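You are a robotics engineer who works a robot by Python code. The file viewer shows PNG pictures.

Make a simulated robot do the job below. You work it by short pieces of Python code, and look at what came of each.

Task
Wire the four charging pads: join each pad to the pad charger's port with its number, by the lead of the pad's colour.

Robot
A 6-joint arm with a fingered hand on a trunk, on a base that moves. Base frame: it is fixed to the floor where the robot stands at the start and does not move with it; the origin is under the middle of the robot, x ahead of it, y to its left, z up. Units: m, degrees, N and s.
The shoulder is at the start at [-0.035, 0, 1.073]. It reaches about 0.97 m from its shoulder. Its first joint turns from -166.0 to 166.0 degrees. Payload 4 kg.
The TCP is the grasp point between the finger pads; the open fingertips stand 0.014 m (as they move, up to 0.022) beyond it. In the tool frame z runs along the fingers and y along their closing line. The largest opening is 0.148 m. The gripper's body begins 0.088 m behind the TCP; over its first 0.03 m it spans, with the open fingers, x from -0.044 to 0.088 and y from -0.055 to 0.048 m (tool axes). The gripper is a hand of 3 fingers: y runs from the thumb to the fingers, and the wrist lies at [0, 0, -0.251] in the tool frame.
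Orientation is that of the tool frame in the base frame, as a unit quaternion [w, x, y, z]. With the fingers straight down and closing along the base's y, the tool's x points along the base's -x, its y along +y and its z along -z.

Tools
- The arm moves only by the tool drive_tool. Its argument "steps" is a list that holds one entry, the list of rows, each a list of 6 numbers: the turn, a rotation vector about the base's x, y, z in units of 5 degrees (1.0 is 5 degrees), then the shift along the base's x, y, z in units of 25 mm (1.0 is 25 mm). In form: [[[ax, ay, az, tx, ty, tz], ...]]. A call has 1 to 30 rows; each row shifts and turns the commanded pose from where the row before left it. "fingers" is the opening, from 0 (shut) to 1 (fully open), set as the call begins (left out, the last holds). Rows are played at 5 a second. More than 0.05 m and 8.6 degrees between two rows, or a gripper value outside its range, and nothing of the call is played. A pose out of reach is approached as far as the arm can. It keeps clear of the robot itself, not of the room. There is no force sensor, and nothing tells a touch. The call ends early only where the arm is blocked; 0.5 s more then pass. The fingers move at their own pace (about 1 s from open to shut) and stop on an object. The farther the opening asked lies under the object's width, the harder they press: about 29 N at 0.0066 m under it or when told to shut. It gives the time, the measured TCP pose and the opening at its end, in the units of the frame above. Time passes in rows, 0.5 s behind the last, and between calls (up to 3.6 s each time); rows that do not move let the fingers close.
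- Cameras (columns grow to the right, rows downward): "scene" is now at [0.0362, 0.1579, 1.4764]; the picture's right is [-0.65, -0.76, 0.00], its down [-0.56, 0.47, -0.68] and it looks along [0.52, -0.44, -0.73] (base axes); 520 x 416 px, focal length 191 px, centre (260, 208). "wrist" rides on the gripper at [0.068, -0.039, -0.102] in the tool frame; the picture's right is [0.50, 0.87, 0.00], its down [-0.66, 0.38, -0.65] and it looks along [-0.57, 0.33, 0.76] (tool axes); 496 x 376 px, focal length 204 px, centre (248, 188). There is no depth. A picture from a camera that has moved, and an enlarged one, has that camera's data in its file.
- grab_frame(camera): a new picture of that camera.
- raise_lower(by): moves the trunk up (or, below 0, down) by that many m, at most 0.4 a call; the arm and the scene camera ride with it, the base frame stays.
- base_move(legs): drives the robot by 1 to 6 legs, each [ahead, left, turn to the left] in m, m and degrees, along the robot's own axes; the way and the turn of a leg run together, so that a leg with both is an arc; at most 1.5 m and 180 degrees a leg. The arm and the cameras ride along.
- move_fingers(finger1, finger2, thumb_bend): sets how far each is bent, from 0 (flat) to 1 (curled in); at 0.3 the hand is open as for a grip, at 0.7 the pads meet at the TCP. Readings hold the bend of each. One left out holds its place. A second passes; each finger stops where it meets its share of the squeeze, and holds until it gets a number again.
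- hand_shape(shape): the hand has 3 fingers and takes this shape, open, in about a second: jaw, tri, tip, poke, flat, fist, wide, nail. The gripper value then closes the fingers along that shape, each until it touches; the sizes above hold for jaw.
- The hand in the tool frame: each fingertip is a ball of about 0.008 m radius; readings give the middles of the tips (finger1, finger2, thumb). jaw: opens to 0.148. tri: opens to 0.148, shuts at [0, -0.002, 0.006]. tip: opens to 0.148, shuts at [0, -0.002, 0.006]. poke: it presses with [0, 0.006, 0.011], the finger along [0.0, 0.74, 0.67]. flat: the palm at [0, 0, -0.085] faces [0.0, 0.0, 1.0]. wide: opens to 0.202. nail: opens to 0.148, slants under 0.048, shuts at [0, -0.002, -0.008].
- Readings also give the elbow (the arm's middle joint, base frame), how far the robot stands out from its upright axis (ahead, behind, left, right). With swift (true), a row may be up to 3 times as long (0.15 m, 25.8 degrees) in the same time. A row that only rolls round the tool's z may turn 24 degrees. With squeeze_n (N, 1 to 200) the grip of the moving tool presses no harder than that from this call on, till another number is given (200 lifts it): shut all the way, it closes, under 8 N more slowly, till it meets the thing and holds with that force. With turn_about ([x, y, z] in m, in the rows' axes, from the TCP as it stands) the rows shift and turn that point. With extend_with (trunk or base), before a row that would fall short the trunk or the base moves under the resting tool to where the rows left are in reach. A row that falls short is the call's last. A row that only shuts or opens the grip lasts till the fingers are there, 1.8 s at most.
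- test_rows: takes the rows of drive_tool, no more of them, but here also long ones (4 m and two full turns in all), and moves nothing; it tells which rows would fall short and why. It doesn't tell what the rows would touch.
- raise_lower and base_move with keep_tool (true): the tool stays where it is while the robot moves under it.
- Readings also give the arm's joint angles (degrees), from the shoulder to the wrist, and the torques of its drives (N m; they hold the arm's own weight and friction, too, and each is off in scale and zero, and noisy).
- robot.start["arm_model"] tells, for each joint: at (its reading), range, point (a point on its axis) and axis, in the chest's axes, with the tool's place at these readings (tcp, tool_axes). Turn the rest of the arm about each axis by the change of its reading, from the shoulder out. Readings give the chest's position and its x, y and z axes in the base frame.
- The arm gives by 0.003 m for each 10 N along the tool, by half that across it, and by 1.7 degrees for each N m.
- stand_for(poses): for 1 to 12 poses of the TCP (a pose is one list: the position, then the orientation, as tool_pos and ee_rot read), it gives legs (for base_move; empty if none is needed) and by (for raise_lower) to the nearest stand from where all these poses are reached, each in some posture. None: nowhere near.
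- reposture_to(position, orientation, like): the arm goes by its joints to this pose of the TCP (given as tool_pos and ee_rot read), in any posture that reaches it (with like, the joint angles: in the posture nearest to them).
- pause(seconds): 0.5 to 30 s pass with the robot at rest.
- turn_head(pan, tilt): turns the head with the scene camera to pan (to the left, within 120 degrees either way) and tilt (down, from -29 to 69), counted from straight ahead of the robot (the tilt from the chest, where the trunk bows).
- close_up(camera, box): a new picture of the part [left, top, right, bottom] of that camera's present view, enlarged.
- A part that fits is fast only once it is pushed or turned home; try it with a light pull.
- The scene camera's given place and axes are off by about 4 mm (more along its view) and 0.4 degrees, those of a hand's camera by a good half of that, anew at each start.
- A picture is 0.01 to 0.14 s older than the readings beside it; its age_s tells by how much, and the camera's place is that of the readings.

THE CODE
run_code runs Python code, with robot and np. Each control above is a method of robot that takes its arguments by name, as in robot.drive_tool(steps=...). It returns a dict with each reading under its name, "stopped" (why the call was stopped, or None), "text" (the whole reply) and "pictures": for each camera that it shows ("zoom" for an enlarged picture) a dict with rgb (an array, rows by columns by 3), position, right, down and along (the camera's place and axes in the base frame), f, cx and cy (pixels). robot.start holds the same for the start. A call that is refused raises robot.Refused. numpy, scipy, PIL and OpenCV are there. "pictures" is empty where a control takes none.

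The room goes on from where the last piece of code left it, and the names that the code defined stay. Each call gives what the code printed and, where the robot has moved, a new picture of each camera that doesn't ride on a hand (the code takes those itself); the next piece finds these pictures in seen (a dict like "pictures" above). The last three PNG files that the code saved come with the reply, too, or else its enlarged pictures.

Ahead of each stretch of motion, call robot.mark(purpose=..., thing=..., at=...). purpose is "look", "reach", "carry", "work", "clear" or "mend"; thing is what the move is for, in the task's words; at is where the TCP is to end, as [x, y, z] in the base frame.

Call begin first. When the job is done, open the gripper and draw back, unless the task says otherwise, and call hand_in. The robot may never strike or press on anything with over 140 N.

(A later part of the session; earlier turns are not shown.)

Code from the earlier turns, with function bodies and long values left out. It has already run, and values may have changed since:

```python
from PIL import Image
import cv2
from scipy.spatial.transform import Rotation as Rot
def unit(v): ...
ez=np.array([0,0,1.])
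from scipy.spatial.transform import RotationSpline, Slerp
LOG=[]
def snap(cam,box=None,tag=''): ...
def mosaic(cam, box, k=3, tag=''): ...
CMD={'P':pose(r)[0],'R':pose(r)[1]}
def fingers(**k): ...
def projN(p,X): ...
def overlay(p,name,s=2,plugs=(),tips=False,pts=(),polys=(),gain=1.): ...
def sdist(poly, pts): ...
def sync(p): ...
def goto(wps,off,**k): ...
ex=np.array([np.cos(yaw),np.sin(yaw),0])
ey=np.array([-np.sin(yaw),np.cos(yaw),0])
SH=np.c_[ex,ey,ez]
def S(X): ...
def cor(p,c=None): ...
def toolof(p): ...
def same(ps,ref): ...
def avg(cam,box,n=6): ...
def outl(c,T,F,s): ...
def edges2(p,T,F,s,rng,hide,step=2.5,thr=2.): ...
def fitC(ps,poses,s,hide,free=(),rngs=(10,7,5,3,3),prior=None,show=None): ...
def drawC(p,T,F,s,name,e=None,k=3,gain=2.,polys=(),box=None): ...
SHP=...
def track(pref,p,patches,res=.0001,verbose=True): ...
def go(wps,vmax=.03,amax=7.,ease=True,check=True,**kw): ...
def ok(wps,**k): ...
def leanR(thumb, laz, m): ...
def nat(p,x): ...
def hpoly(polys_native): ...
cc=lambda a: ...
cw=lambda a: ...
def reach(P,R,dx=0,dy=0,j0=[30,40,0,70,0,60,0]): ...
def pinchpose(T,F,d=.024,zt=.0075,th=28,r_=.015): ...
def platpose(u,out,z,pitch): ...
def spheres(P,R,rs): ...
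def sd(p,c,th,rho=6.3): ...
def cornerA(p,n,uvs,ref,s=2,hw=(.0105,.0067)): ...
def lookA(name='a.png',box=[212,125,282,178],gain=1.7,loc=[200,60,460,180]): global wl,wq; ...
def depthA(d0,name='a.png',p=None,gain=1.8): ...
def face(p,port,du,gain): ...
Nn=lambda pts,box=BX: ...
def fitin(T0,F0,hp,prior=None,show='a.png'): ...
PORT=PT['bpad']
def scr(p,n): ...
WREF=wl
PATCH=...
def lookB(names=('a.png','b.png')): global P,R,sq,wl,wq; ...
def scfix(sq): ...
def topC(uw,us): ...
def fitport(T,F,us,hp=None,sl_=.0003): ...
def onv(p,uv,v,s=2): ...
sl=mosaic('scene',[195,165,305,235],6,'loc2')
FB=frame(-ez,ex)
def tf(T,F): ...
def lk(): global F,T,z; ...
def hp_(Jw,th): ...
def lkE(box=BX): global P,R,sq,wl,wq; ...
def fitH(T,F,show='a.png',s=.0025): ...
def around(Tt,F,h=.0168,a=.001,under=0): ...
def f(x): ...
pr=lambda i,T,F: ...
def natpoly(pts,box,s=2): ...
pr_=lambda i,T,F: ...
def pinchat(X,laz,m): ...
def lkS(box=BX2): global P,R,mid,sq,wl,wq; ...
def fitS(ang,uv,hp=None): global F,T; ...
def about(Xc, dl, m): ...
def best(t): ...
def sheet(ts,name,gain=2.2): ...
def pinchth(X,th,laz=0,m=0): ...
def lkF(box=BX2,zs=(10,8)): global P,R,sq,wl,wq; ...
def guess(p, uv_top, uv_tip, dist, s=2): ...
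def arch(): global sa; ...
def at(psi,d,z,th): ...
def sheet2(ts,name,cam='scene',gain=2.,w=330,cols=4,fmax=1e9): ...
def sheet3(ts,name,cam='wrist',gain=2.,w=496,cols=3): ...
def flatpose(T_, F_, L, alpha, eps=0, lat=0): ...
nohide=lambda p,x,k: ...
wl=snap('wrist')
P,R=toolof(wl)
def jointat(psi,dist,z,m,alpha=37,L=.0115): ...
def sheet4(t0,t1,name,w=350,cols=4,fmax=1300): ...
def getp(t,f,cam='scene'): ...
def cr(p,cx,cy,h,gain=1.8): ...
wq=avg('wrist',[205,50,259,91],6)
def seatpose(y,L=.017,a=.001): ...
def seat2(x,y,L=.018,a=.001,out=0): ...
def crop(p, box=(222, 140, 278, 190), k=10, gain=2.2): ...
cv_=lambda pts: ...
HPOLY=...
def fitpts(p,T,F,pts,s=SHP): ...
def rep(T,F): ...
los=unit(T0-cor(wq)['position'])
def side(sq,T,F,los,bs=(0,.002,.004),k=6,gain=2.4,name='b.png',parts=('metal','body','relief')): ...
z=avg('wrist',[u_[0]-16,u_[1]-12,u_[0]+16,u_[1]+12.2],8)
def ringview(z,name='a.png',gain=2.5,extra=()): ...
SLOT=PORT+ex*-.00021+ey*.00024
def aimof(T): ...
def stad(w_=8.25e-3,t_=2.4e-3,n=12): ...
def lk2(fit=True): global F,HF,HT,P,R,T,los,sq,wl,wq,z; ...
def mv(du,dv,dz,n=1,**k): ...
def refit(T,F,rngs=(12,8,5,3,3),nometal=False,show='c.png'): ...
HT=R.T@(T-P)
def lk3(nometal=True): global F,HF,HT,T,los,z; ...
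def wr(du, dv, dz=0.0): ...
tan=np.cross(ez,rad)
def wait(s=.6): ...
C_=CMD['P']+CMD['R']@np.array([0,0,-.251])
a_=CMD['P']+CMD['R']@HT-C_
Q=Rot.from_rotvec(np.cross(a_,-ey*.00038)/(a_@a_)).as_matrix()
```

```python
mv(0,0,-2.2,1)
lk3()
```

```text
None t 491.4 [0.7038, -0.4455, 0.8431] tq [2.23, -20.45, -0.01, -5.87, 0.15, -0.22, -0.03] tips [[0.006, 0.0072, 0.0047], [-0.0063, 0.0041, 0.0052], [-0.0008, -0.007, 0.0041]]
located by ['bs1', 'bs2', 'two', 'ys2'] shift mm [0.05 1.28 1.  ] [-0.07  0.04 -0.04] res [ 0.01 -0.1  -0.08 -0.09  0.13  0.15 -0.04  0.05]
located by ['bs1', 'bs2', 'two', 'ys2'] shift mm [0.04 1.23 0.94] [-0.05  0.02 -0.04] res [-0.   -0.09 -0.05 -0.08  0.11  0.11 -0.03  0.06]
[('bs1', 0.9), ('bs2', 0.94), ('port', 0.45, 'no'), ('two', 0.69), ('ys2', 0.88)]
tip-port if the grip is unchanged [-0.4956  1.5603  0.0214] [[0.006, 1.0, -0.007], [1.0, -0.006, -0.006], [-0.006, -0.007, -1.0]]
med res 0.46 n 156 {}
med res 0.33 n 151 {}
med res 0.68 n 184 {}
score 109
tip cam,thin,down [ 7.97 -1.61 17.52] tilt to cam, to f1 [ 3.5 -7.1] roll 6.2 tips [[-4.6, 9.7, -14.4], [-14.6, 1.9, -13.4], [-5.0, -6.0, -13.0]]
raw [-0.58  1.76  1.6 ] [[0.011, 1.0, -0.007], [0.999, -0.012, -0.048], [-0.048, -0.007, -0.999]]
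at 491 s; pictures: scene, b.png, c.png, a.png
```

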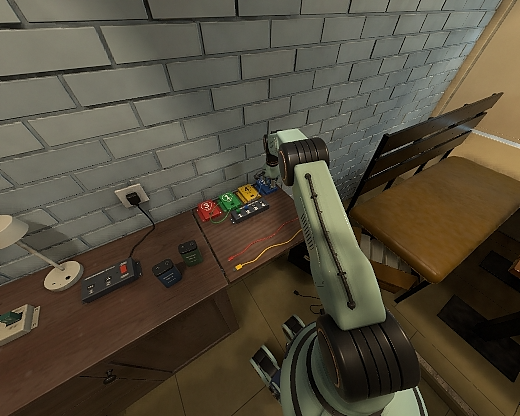

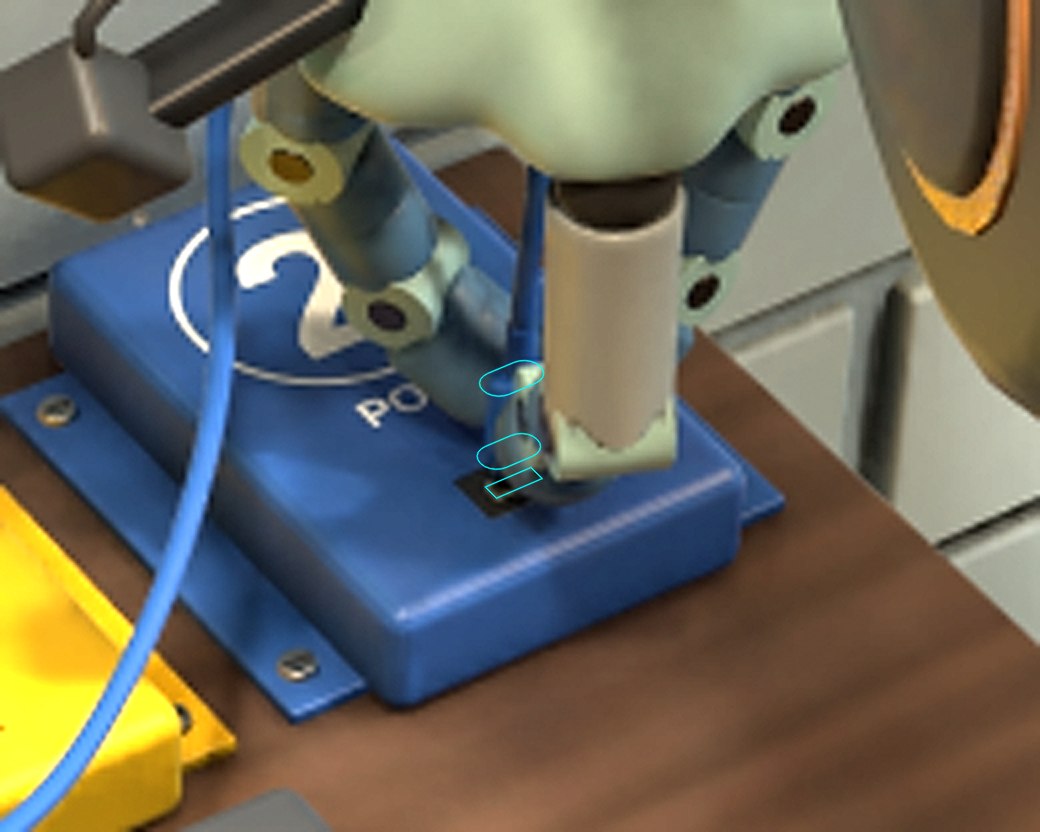

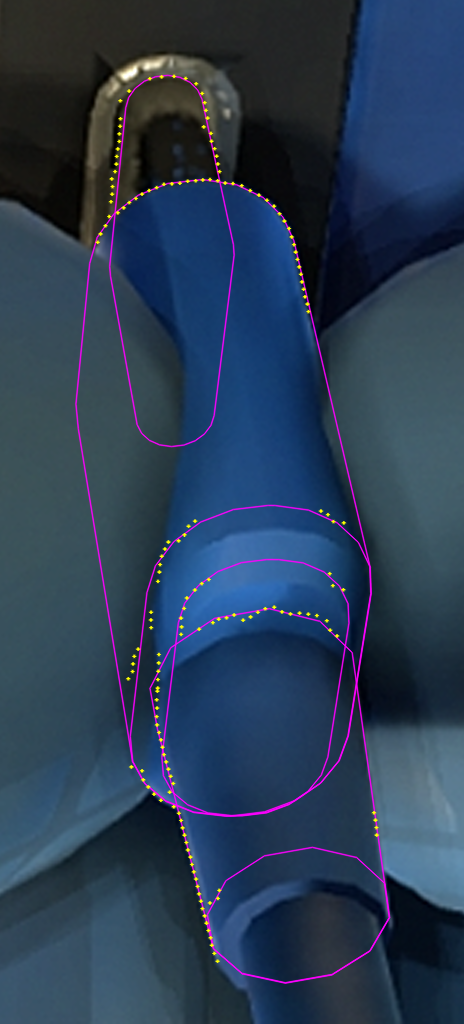

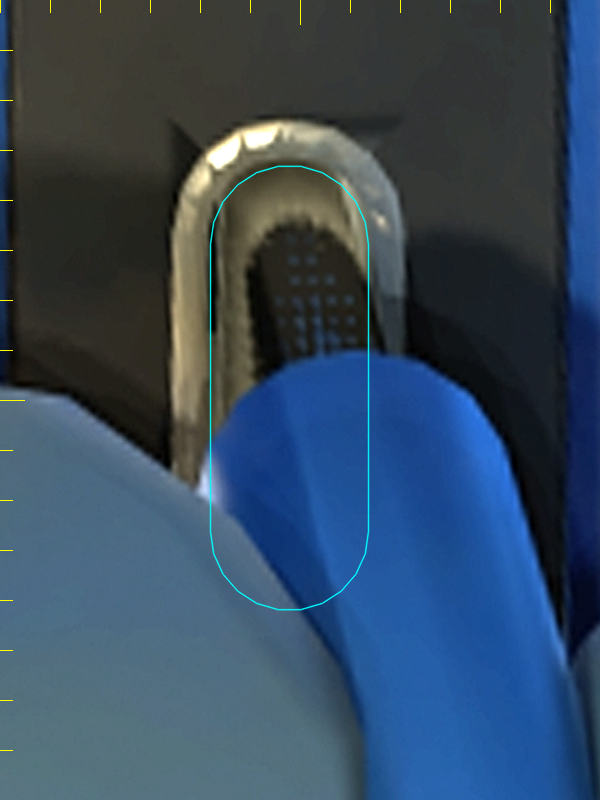

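```python
TP=PORT+SH@np.array([-.57,1.66,.8])*.001
T,F=refit(TP,FB,rngs=(8,6,4,3),nometal=True);rep(T,F);print('raw',(S(T-PORT)*1000).round(2),(SH.T@F).round(3).tolist())
HT=R.T@(T-P);HF=R.T@F
Image.fromarray(np.hstack([crop(LOG[895]),crop(wq)])).save('a.png')
ims=[]
for i in [239,245,251,254,258,342,345,348,352,356,358,385]:
    im=crop(LOG[i],k=7).copy();r_=np.linalg.norm(LOG[i]['tips'][:,:2],axis=1)*1000
    cv2.putText(im,f"{i} {r_.round(1)} z{LOG[i]['P'][2]:.4f}",(5,20),0,.5,(255,255,255),1);ims.append(im)
Image.fromarray(np.vstack([np.hstack(ims[k:k+4]) for k in (0,4,8)])).save('b.png')
```

```text
med res 0.45 n 157 {}
med res 0.17 n 181 {}
med res 0.52 n 164 {}
score 171
tip cam,thin,down [ 7.9  -1.76 18.77] tilt to cam, to f1 [ 7.  -7.6] roll 7.4 tips [[-3.3, 9.4, -16.1], [-13.5, 1.9, -15.5], [-4.1, -6.2, -14.4]]
raw [-0.57  1.55  0.35] [[0.025, 0.999, -0.023], [1.0, -0.024, 0.012], [0.012, -0.023, -1.0]]
at 491 s; pictures: c.png, a.png, b.png
```

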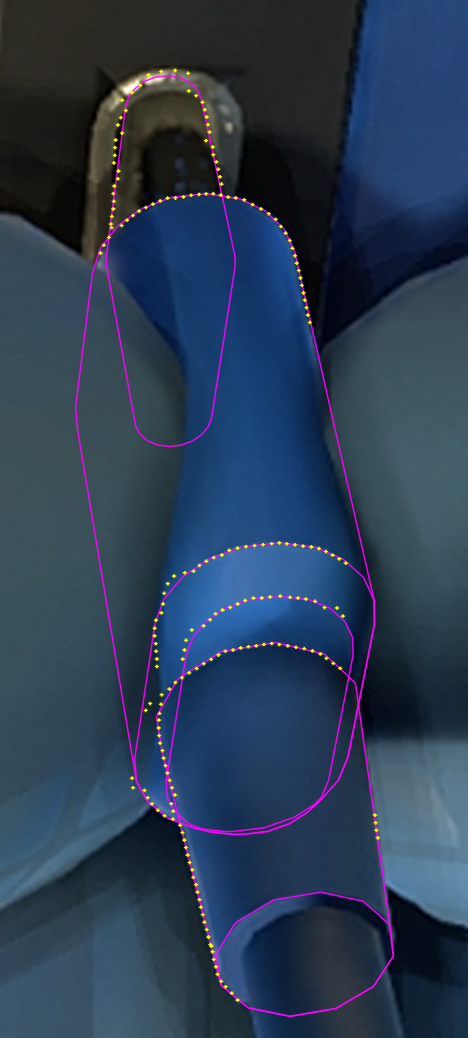

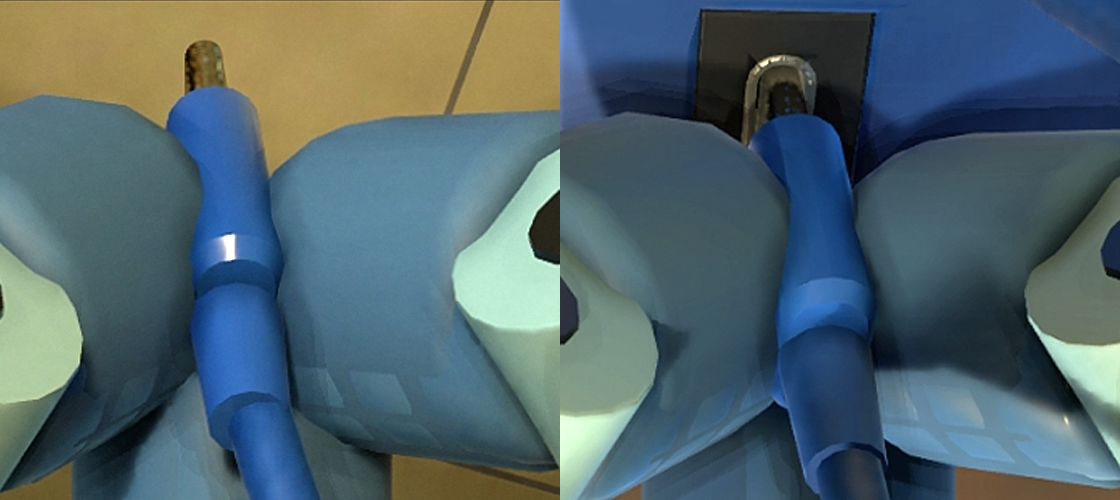

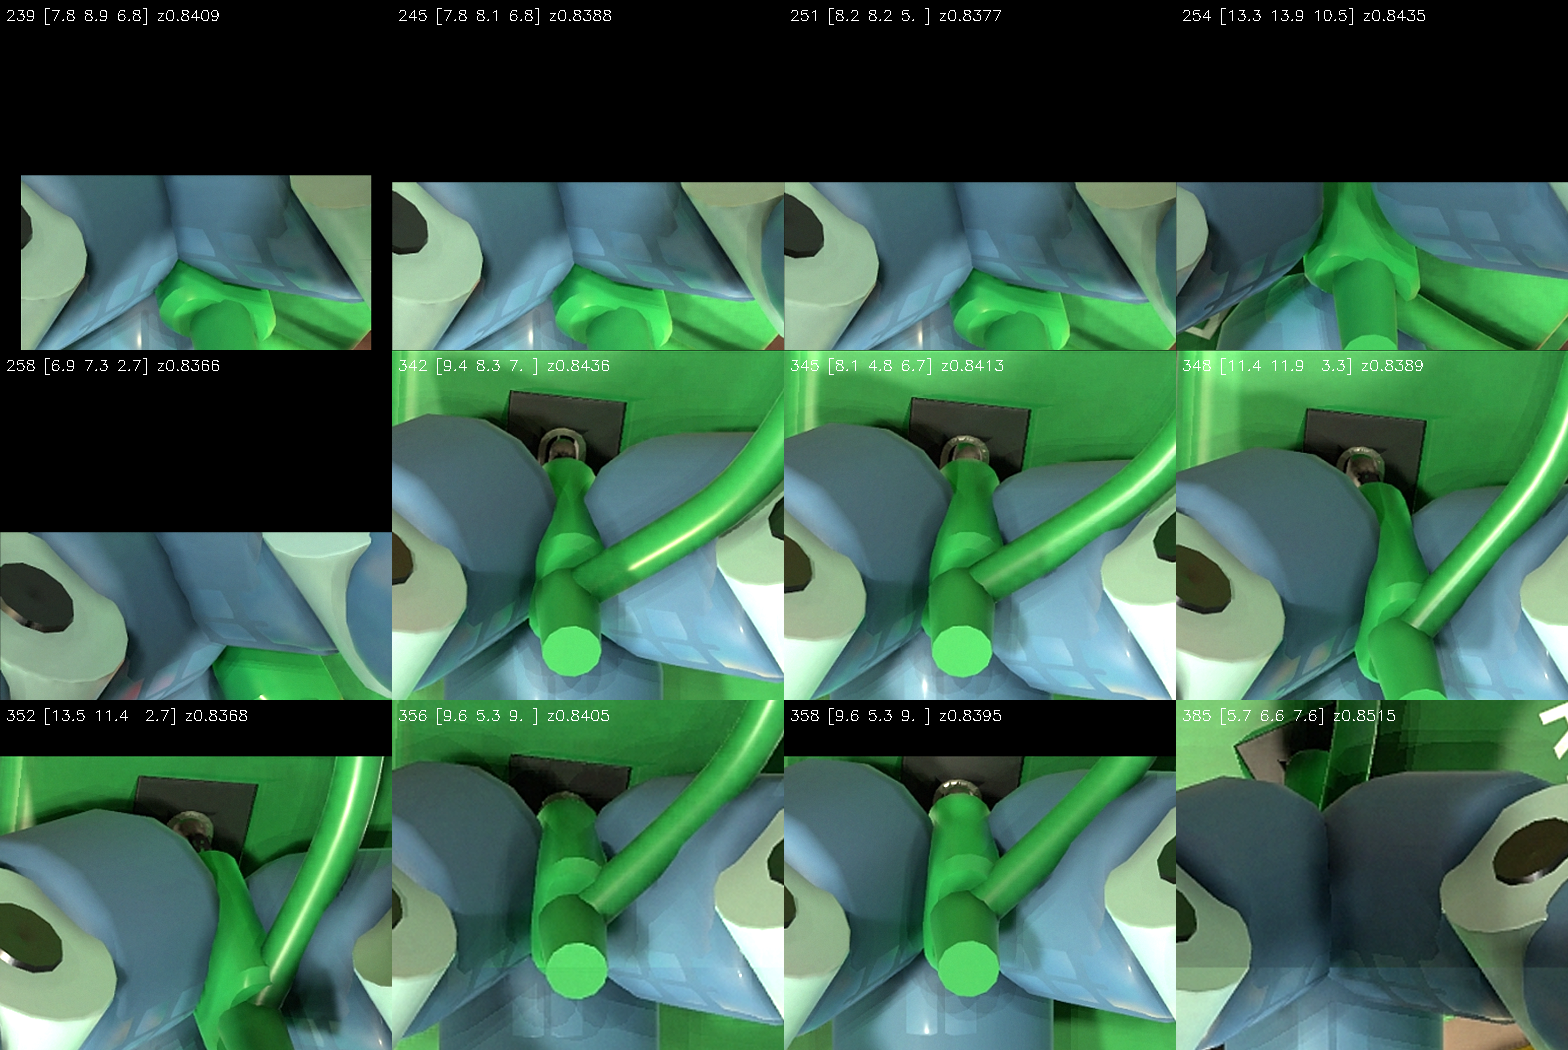

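```python
fingers(finger1=0.698,finger2=0.703,thumb_bend=0.703)
mv(0,0,-2.0,1,squeeze_n=20)
def lk4():
    global T,F,z,los,HT,HF
    Tw,Fw=T.copy(),F.copy();T0,F0=lookB()
    res=[]
    for dz in (0,.5,1):
        Ti=Tw+ez*(T0[2]-Tw[2])*dz;hid=hpoly(HPOLY)
        for a in (-3,0,3):
            Q=Rot.from_rotvec(Fw[:,1]*np.radians(a)).as_matrix()
            (po,),_=fitC([wq],[(Ti,Q@Fw)],SHP,lambda p,x,k:hid(p,x,k)|(k=='metal'),rngs=(7,4,3),prior=lambda i,T_,F_:np.tile((T_-TP)[:2]/.0005,3))
            E=edges2(wq,*po,SHP,3,hid);H=outl(cor(wq),*po,SHP);res.append((sum((np.abs(sdist(H[k],E[k]))<.7).sum() for k in H if len(E[k]) and k!='metal'),po,E))
    b=max(res,key=lambda x:x[0]);T,F=b[1];drawC(wq,T,F,SHP,'c.png',b[2]);rep(T,F)
    print('score',b[0],'raw',(S(T-PORT)*1000).round(2),(SH.T@F).round(3).tolist())
    u_=nat(wl,projN(cor(wl),PORT));z=avg('wrist',[u_[0]-16,u_[1]-12,u_[0]+16,u_[1]+12.2],8);same([z],wl)
    ringview(z,extra=[([SLOT+FB@x for x in stad(8.9e-3,3.16e-3)],(0,255,255))])
    HT=R.T@(T-P);HF=R.T@F
lk4()
```

```text
None t 492.7 pos [0.7039, -0.4436, 0.8408] bend [0.65, 0.7, 0.69] tips [[0.0161, 0.0069, 0.0083], [-0.0061, 0.0036, 0.0054], [0.0001, -0.0086, 0.0055]]
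None t 493.4 [0.7036, -0.4433, 0.8383] tq [2.85, -23.5, 0.03, -6.4, 0.18, -0.39, -0.04] tips [[0.0161, 0.0069, 0.0083], [-0.0061, 0.0036, 0.0054], [-0.0009, -0.0077, 0.0055]]
located by ['bs1', 'ys2'] shift mm [0.66 0.59 1.44] [ 0.   -0.01  0.02] res [-0.    0.01  0.01 -0.  ]
located by ['bs1', 'two', 'ys2'] shift mm [0.7  0.82 1.62] [-0.1   0.03  0.02] res [-0.   -0.09  0.14  0.11 -0.11 -0.01]
[('bs1', 0.89), ('bs2', 0.04, 'no'), ('port', 0.06, 'no'), ('two', 0.63), ('ys2', 0.86)]
tip-port if the grip is unchanged [-0.541   2.2338 -3.9023] [[0.025, 0.999, -0.024], [1.0, -0.025, 0.014], [0.013, -0.024, -1.0]]
med res 1.15 n 105 {}
med res 1.09 n 121 {}
med res 0.9 n 109 {}
med res 0.75 n 85 {}
med res 1.07 n 96 {}
med res 1.07 n 116 {}
med res 0.76 n 112 {}
med res 1.09 n 114 {}
med res 1.0 n 106 {}
tip cam,thin,down [ 7.02 -1.59 15.57] tilt to cam, to f1 [12.7 -7.6] roll 1.3 tips [[5.4, 14.5, -8.3], [-11.5, 0.2, -13.2], [-1.8, -6.8, -9.9]]
score 42 raw [-0.68  1.69 -0.63] [[-0.091, 0.995, -0.033], [0.989, 0.095, 0.114], [0.117, -0.023, -0.993]]
at 493 s; pictures: scene, b.png, c.png, a.png
```

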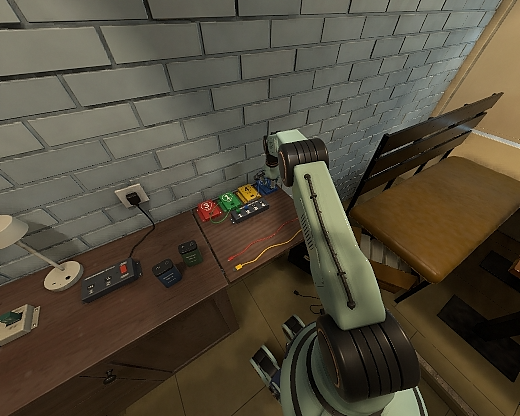

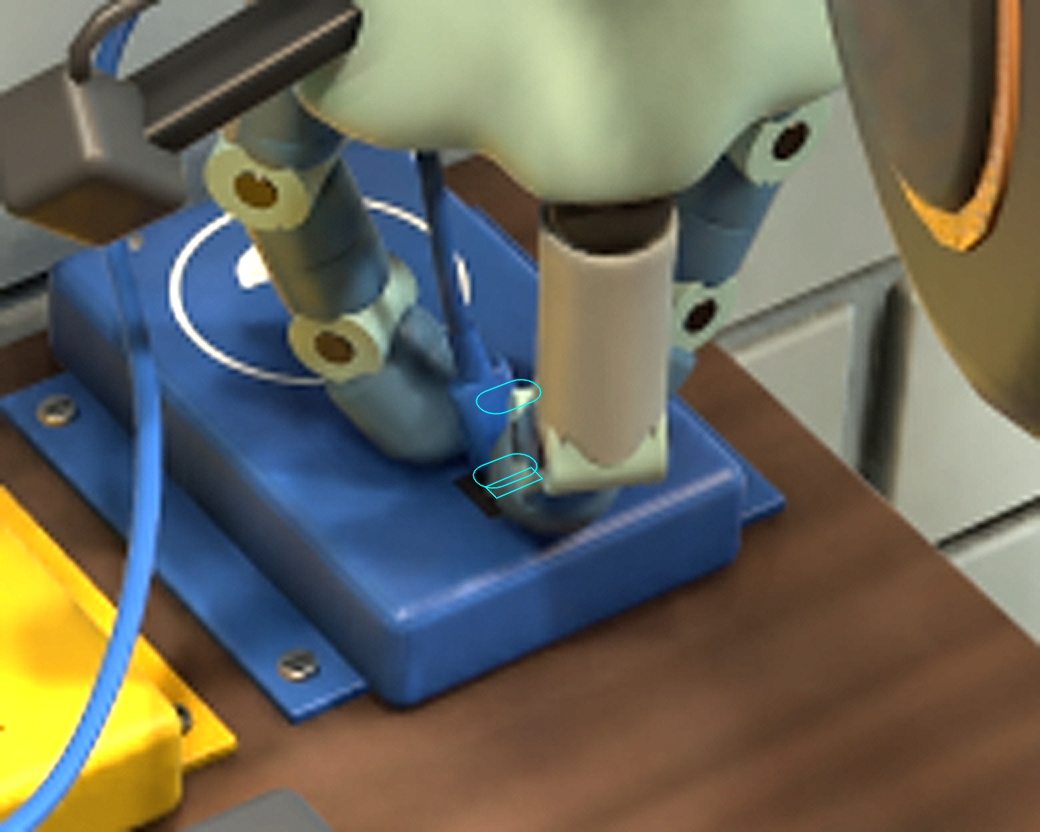

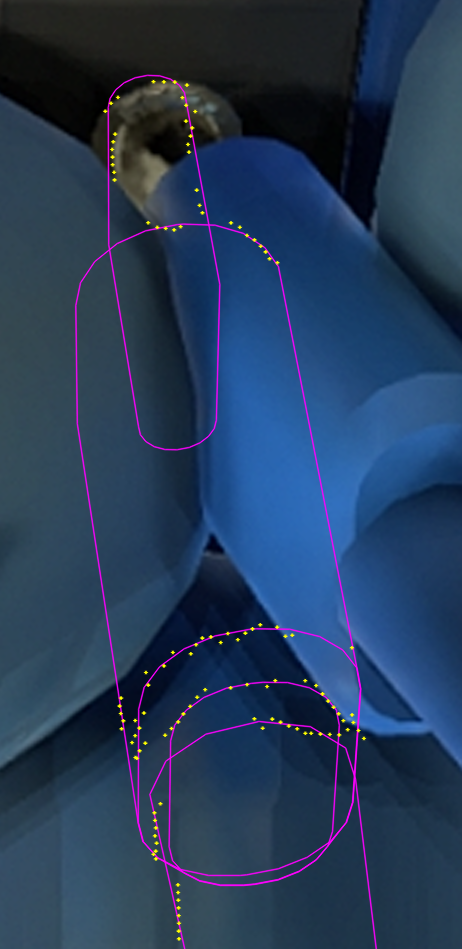

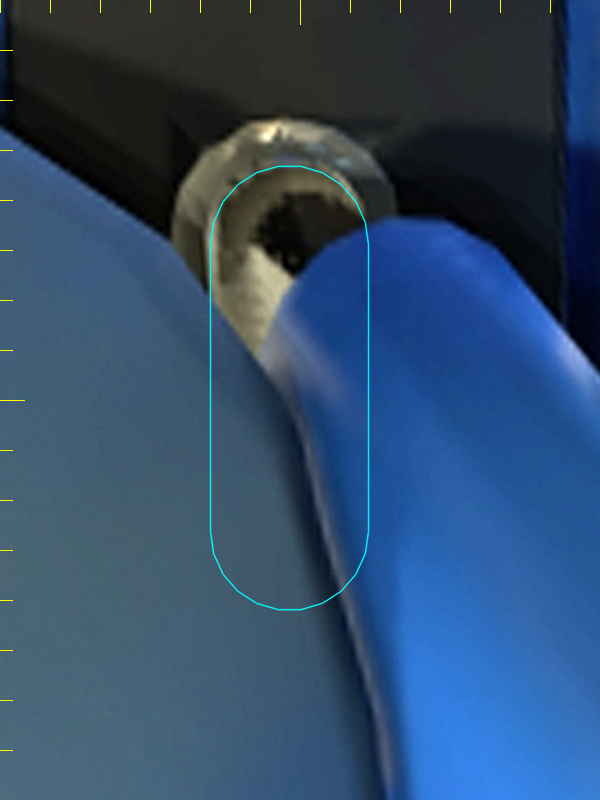

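```python
wq=avg('wrist',[210,125,300,193],6);same([wq],wl)
Image.fromarray(crop(wq,(225,135,290,192),16,2.8)).save('a.png')
overlay(wl,'c.png',1,gain=1.8)
u_=projN(cor(sl),PORT+ez*.014)/6+[195,165];sq=avg('scene',[u_[0]-6.25,u_[1]-5,u_[0]+6.25,u_[1]+5],12);scfix(sq);overlay(sq,'b.png',2,gain=2.4)
print([(S(P+R@t-PORT)*1000).round(1).tolist() for t in wl['tips']])
```

```text
located by ['s', 's'] shift mm [ 0.7   0.13 -0.45] [ 0.02 -0.01 -0.05] res [-0.07 -0.01  0.07  0.01]
[[13.6, 7.4, 7.9], [1.0, -11.1, 11.1], [-7.0, -1.8, 9.1]]
at 493 s; pictures: a.png, c.png, b.png
```

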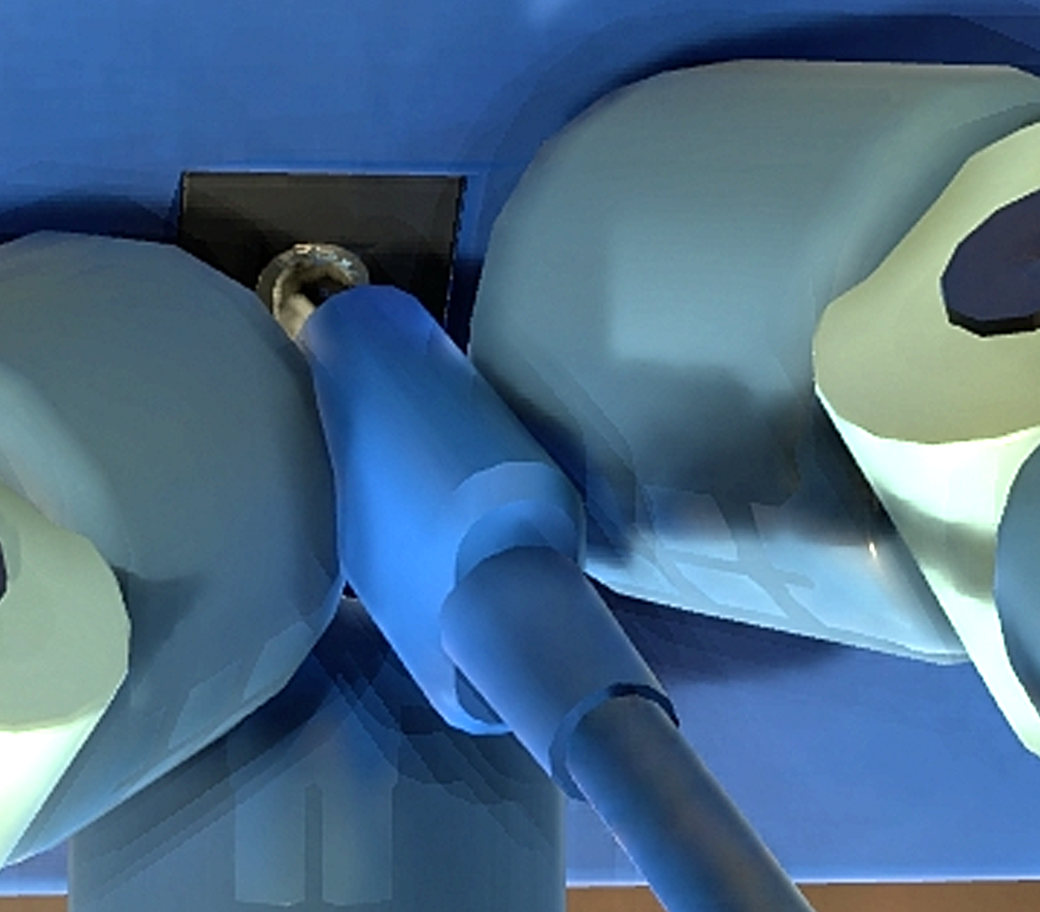

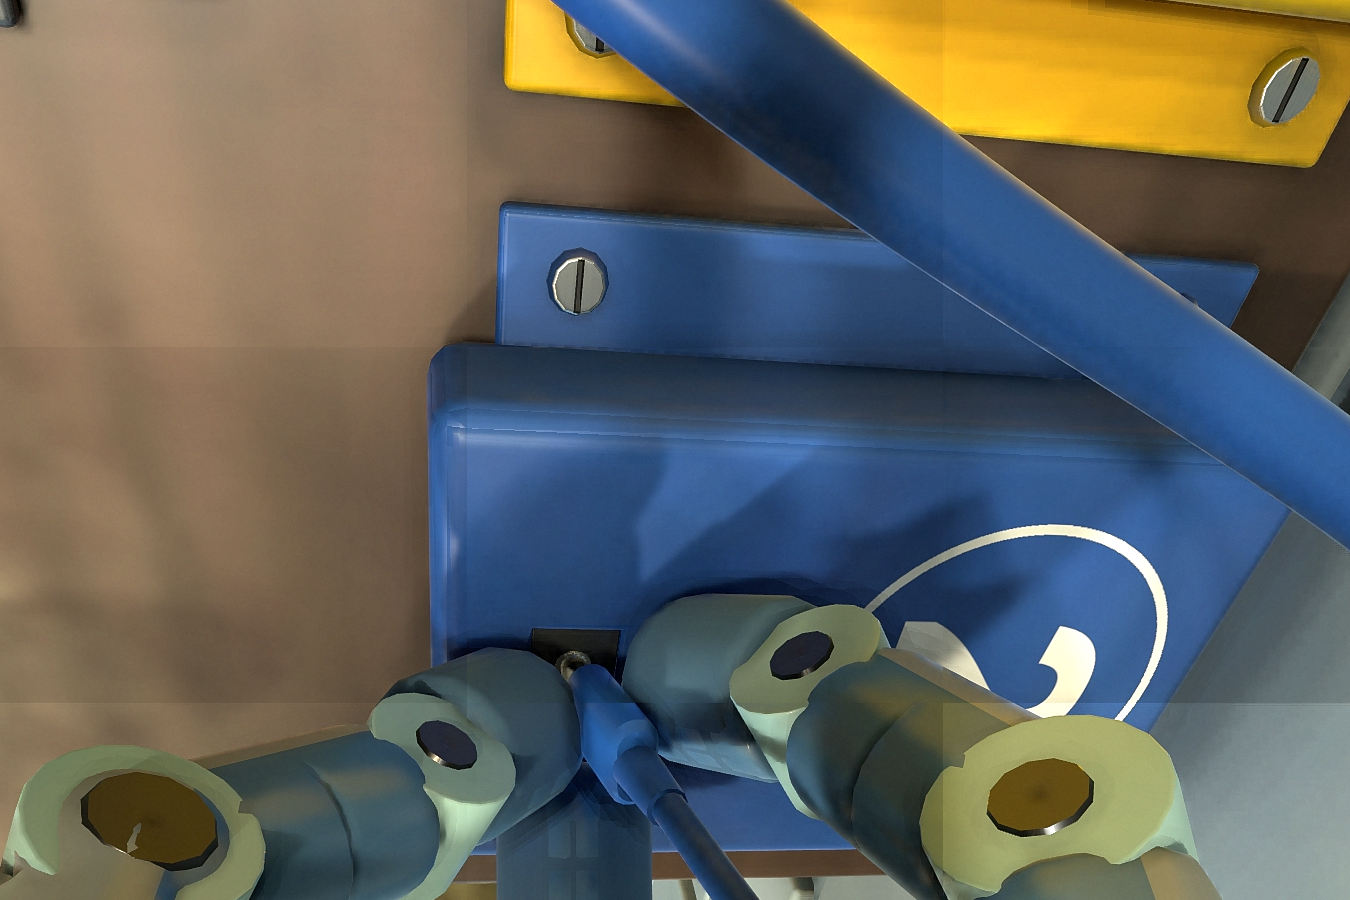

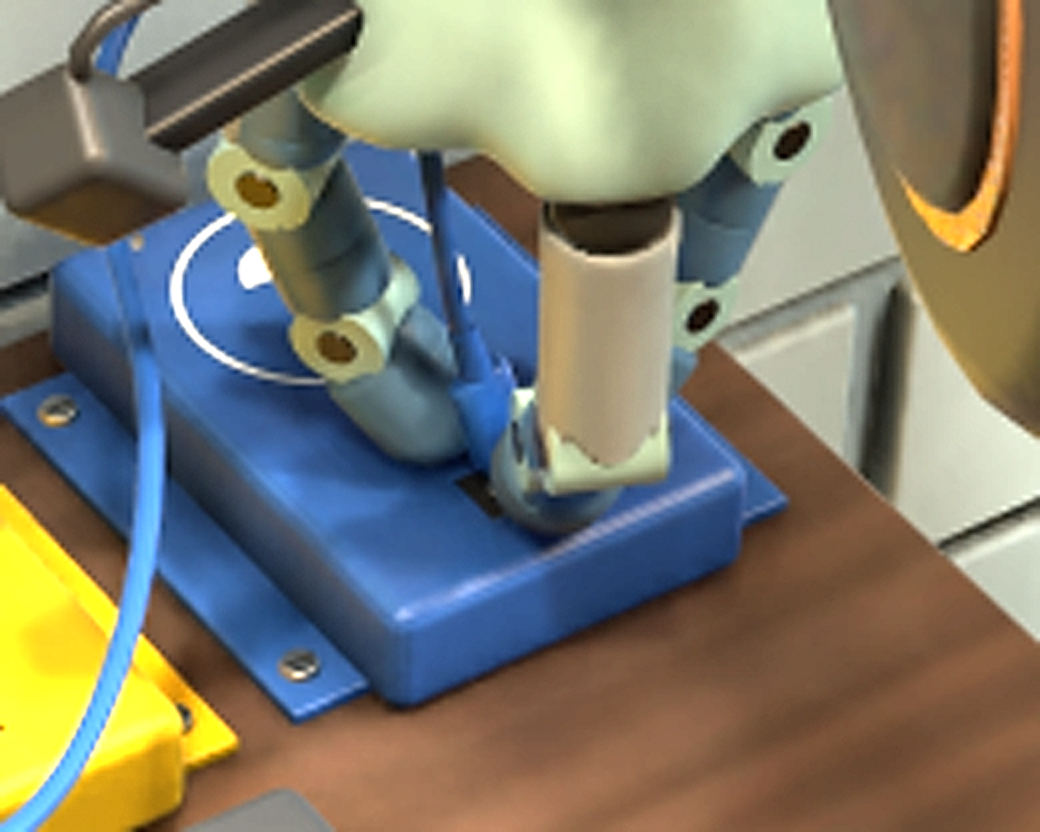

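```python
cv2_=lambda pts:np.array(pts)/16+[225,135]
pts={'body':cv2_([(305,330),(325,300),(370,285),(415,297),(470,360),(560,470),(583,520),(345,575),(440,718),(490,733)]),
'rear1':cv2_([(460,485),(500,464),(545,466)]),'rear2':cv2_([(457,560),(470,520),(520,499),(565,512)]),
'relief':cv2_([(445,610),(470,570),(530,546),(575,562),(672,705),(555,775),(445,650)]),'top':cv2_([(552,760),(570,712),(620,684),(660,692),(678,722),(580,798)])}
F0=Rot.from_rotvec(ey*np.radians(17)-ex*np.radians(5)).as_matrix()@FB
T,F=fitpts(wq,TP,F0,pts);print((S(T-PORT)*1000).round(2),(SH.T@F).round(3).tolist())
HP2=[cv2_([(-400,200),(180,245),(262,290),(312,360),(342,500),(348,590),(200,750),(-400,1000)]),cv2_([(562,760),(585,712),(640,695),(685,725),(900,1000),(750,1000)])]
(po,),_=fitC([wq],[(T,F)],SHP,lambda p,x,k:hpoly(HP2)(p,x,k)|(k=='metal'),rngs=(4,3,3),show=['c.png']);T,F=po;rep(T,F)
print((S(T-PORT)*1000).round(2),(SH.T@F).round(3).tolist())
side(sq,T,F,unit(T-cor(wq)['position']),bs=(0,.003),name='b.png')
```

```text
rms 0.79
[-0.46  0.74 -0.51] [[-0.09, 0.975, -0.202], [0.974, 0.044, -0.223], [-0.209, -0.216, -0.954]]
med res 0.24 n 237 {}
tip cam,thin,down [ 6.24 -1.51 15.33] tilt to cam, to f1 [ -5.6 -18.9] roll -0.3 tips [[3.4, 12.2, -12.1], [-14.3, -1.4, -8.5], [-4.1, -8.4, -7.1]]
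[-0.56  0.95 -0.3 ] [[-0.082, 0.975, -0.205], [0.975, 0.035, -0.22], [-0.207, -0.217, -0.954]]
at 493 s; pictures: c.png, b.png
```

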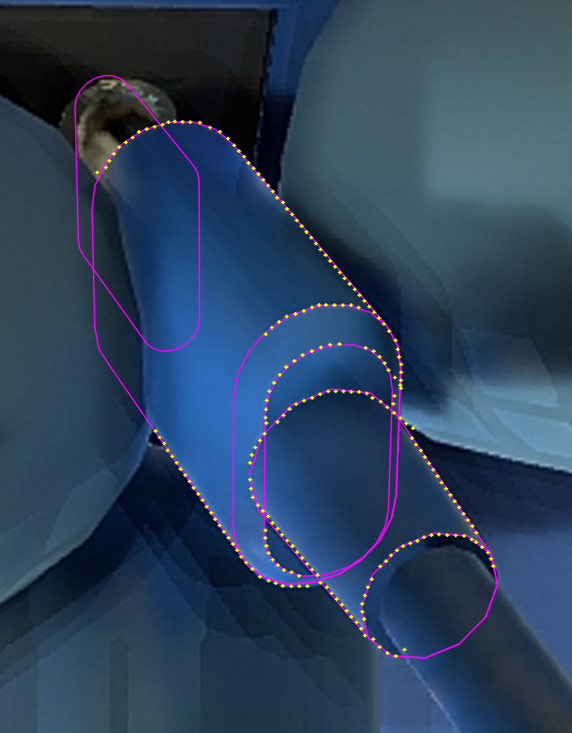

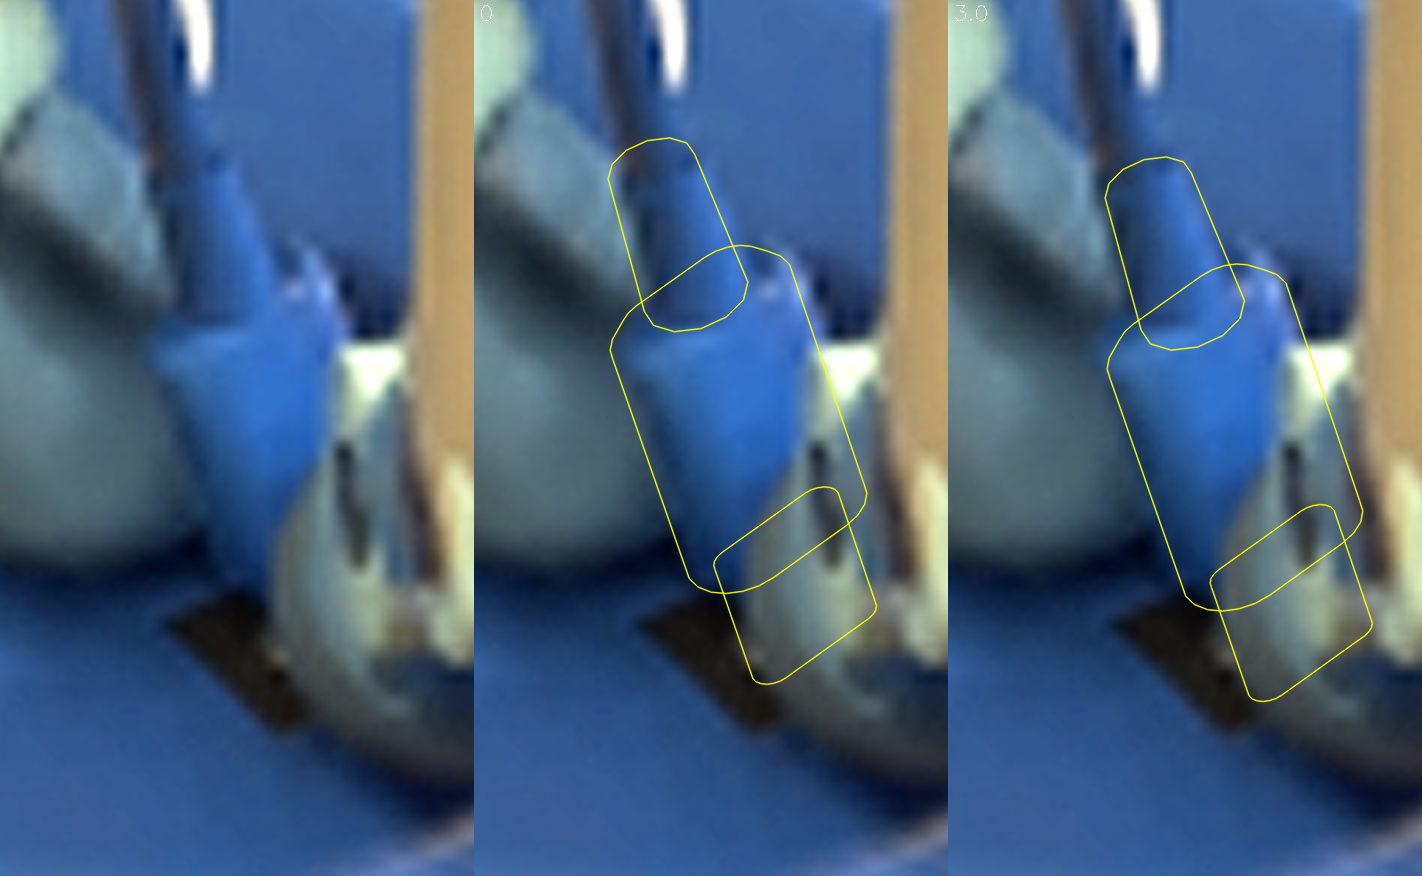

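```python
robot.mark(purpose='mend',thing='blue lead, plug leaning in the blue pad',at=[float(x) for x in PORT+ez*.026])
fingers(finger2=0.68,thumb_bend=0.672)
def lk5(hp=None,rngs=(12,8,5,3),box=[210,120,300,188.2]):
    global T,F,wq,wl,P,R,sq
    for i in range(3): snap('wrist');LOG.pop()
    wq=avg('wrist',box,6);wl=mosaic('wrist',[130,20,400,200],5,'loc');same([wq],wl);track(WREF,wl,PATCH,verbose=False);P,R=toolof(wl)
    u_=projN(cor(sl),PORT+ez*.014)/6+[195,165];sq=avg('scene',[u_[0]-6.25,u_[1]-5,u_[0]+6.25,u_[1]+5],8);scfix(sq);overlay(sq,'b.png',2,gain=2.4)
    im=crop(wq,(220,125,290,188),15,2.8).copy();H=outl(cor(wq),T,F,SHP)
    for h in H.values(): cv2.polylines(im,[np.round(((nat(wq,h)-[220,125])*15-.5)*16).astype(np.int32)],True,(255,0,255),1,cv2.LINE_AA,4)
    Image.fromarray(im).save('a.png');print('tips',[(S(P+R@t-PORT)*1000).round(1).tolist() for t in wl['tips']],'tcp',(S(P-PORT)*1000).round(1))
lk5()
```

```text
None t 494.7 pos [0.7035, -0.4431, 0.8386] bend [0.64, 0.68, 0.68] tips [[0.0162, 0.007, 0.0083], [-0.0096, 0.0062, 0.0056], [0.0009, -0.0121, 0.0055]]
located by ['bs1', 'bs2', 'two', 'ys2'] shift mm [0.64 0.83 1.61] [-0.12  0.07  0.04] res [ 0.   -0.1  -0.12 -0.07  0.21  0.16 -0.06  0.02]
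located by ['bs1', 'bs2', 'two', 'ys2'] shift mm [0.61 0.77 1.61] [-0.09  0.05  0.02] res [ 0.01 -0.08 -0.11 -0.05  0.17  0.13 -0.04  0.01]
located by ['s', 's'] shift mm [ 0.55  0.25 -0.48] [ 0.02 -0.02 -0.07] res [-0.08  0.02  0.08 -0.02]
tips [[13.6, 7.6, 8.2], [1.8, -15.2, 11.7], [-10.3, 1.8, 8.7]] tcp [-0.4 -3.5 16. ]
at 495 s; pictures: scene, b.png, a.png
```

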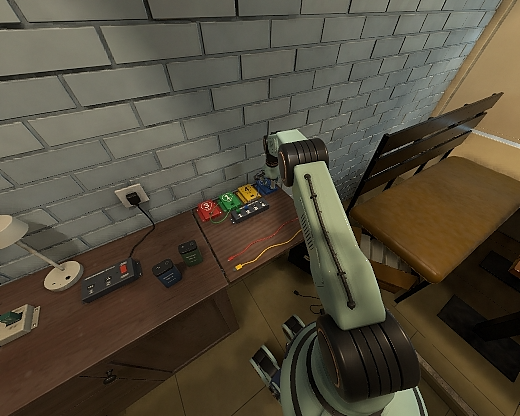

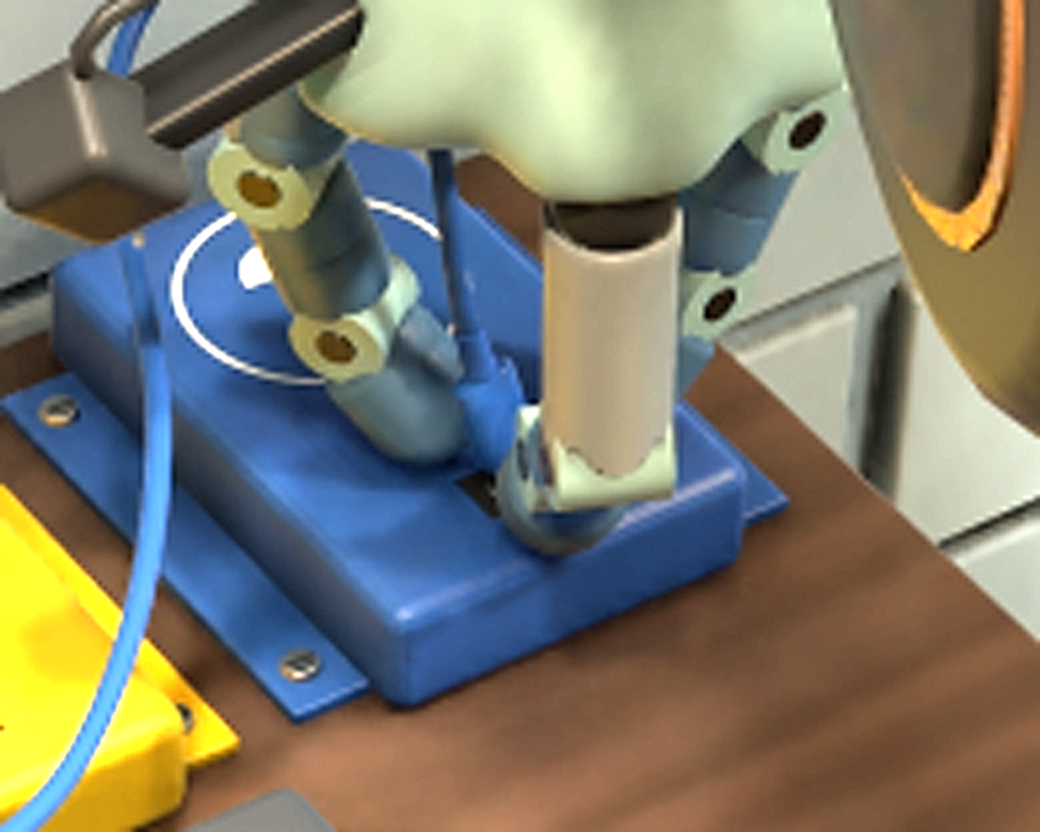

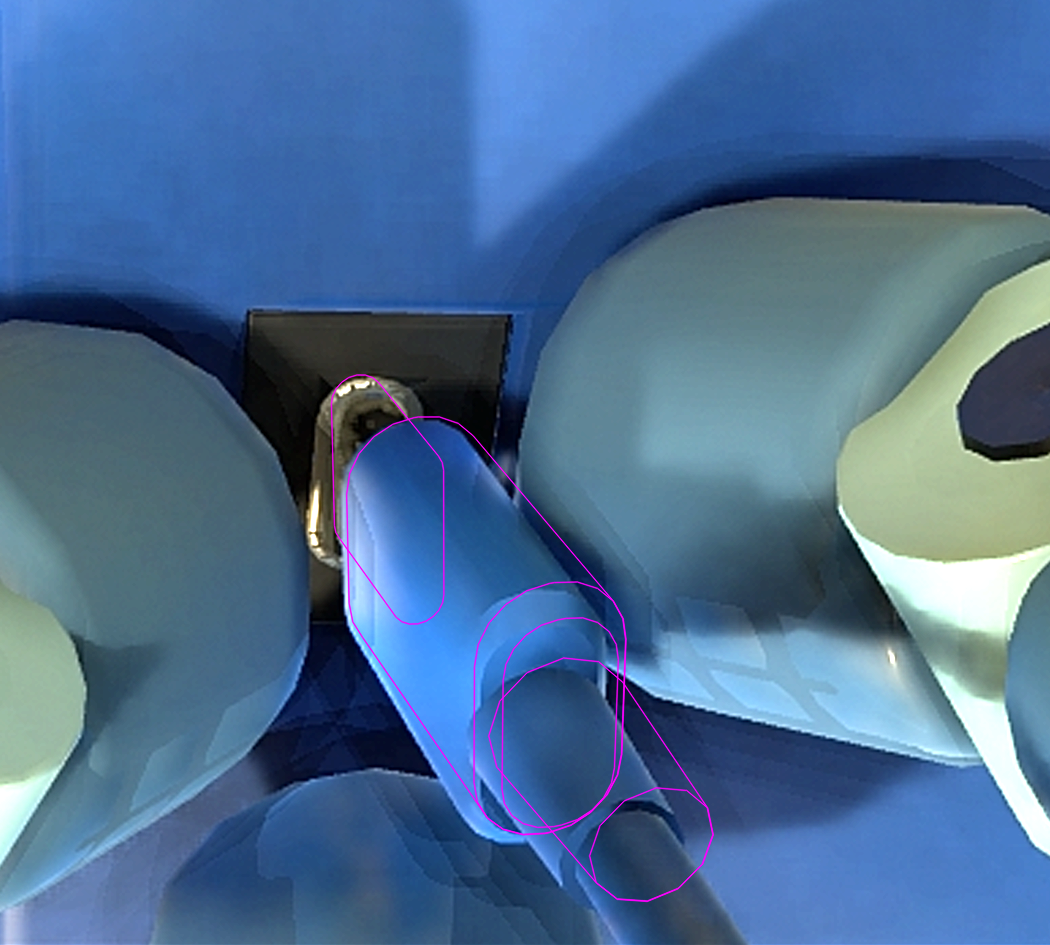

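```python
nohm=lambda p,x,k:np.full(len(x),k=='metal')
(po,),_=fitC([wq],[(T,F)],SHP,nohm,rngs=(12,8,5,3),show=['c.png']);T,F=po;print((S(T-PORT)*1000).round(2),(SH.T@F).round(3).tolist())
off=sync(wl);print('off',off[0]*1000)
Rg=leanR(151,90,1.5);Pg=PORT+ex*.0001+ey*-.0031+ez*.0262
wps=[(P+ez*.004,P*0+0) if 0 else (P+ez*.0045+ex*.0005+ey*.0004,Slerp([0,1],Rot.from_matrix([R,Rg]))(.35).as_matrix()),(Pg,Rg)]
print(ok([(a+off[0],off[1]@b) for a,b in wps]))
for a,b in wps: print([(S(a+b@t-PORT)*1000).round(1).tolist() for t in wl['tips']])
goto(wps,off,vmax=.004,amax=2.5)
lk5()
```

```text
med res 0.23 n 279 {}
[-0.58  1.25  0.22] [[-0.088, 0.982, -0.168], [0.975, 0.051, -0.216], [-0.203, -0.183, -0.962]]
off [-0.092  -0.3921 -1.2182]
every row is in reach
[[14.1, 7.8, 12.4], [1.8, -14.8, 15.8], [-9.9, 2.6, 13.7]]
[[14.1, 7.5, 17.6], [0.9, -14.6, 20.9], [-10.0, 3.4, 20.5]]
rows 5 t 496.0 pos [ 0.7042 -0.4431  0.8483] err mm [ 0.7 -1.  -0.9] deg [-0.01 -0.2   0.04] j [30.9, 61.5, 0.0, 37.2, 3.9, 72.2, 4.8] tq [3.14, -25.18, 0.24, -7.32, 0.04, -0.02, 0.02] bend [0.64, 0.68, 0.68] tips [[0.0162, 0.007, 0.0083], [-0.0096, 0.0062, 0.0056], [0.0009, -0.0121, 0.0055]]
located by ['bs1', 'bs2', 'two', 'ys2'] shift mm [-0.44  0.56  0.06] [-0.04  0.03 -0.06] res [ 0.02 -0.1  -0.05 -0.06  0.1   0.12 -0.04  0.04]
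located by ['bs1', 'bs2', 'two', 'ys', 'ys2'] shift mm [-0.37  0.64  0.05] [-0.04  0.05 -0.11] res [ 0.   -0.02 -0.05 -0.05  0.09  0.12  0.04 -0.08 -0.07  0.04]
located by ['s'] shift mm [ 0.01  0.05 -0.02] [ 0. -0.  0.] res [-0.  0.]
tips [[13.6, 7.2, 16.4], [0.4, -14.9, 19.6], [-10.6, 3.1, 19.3]] tcp [-0.4 -3.4 24.9]
at 496 s; pictures: scene, c.png, b.png, a.png
```

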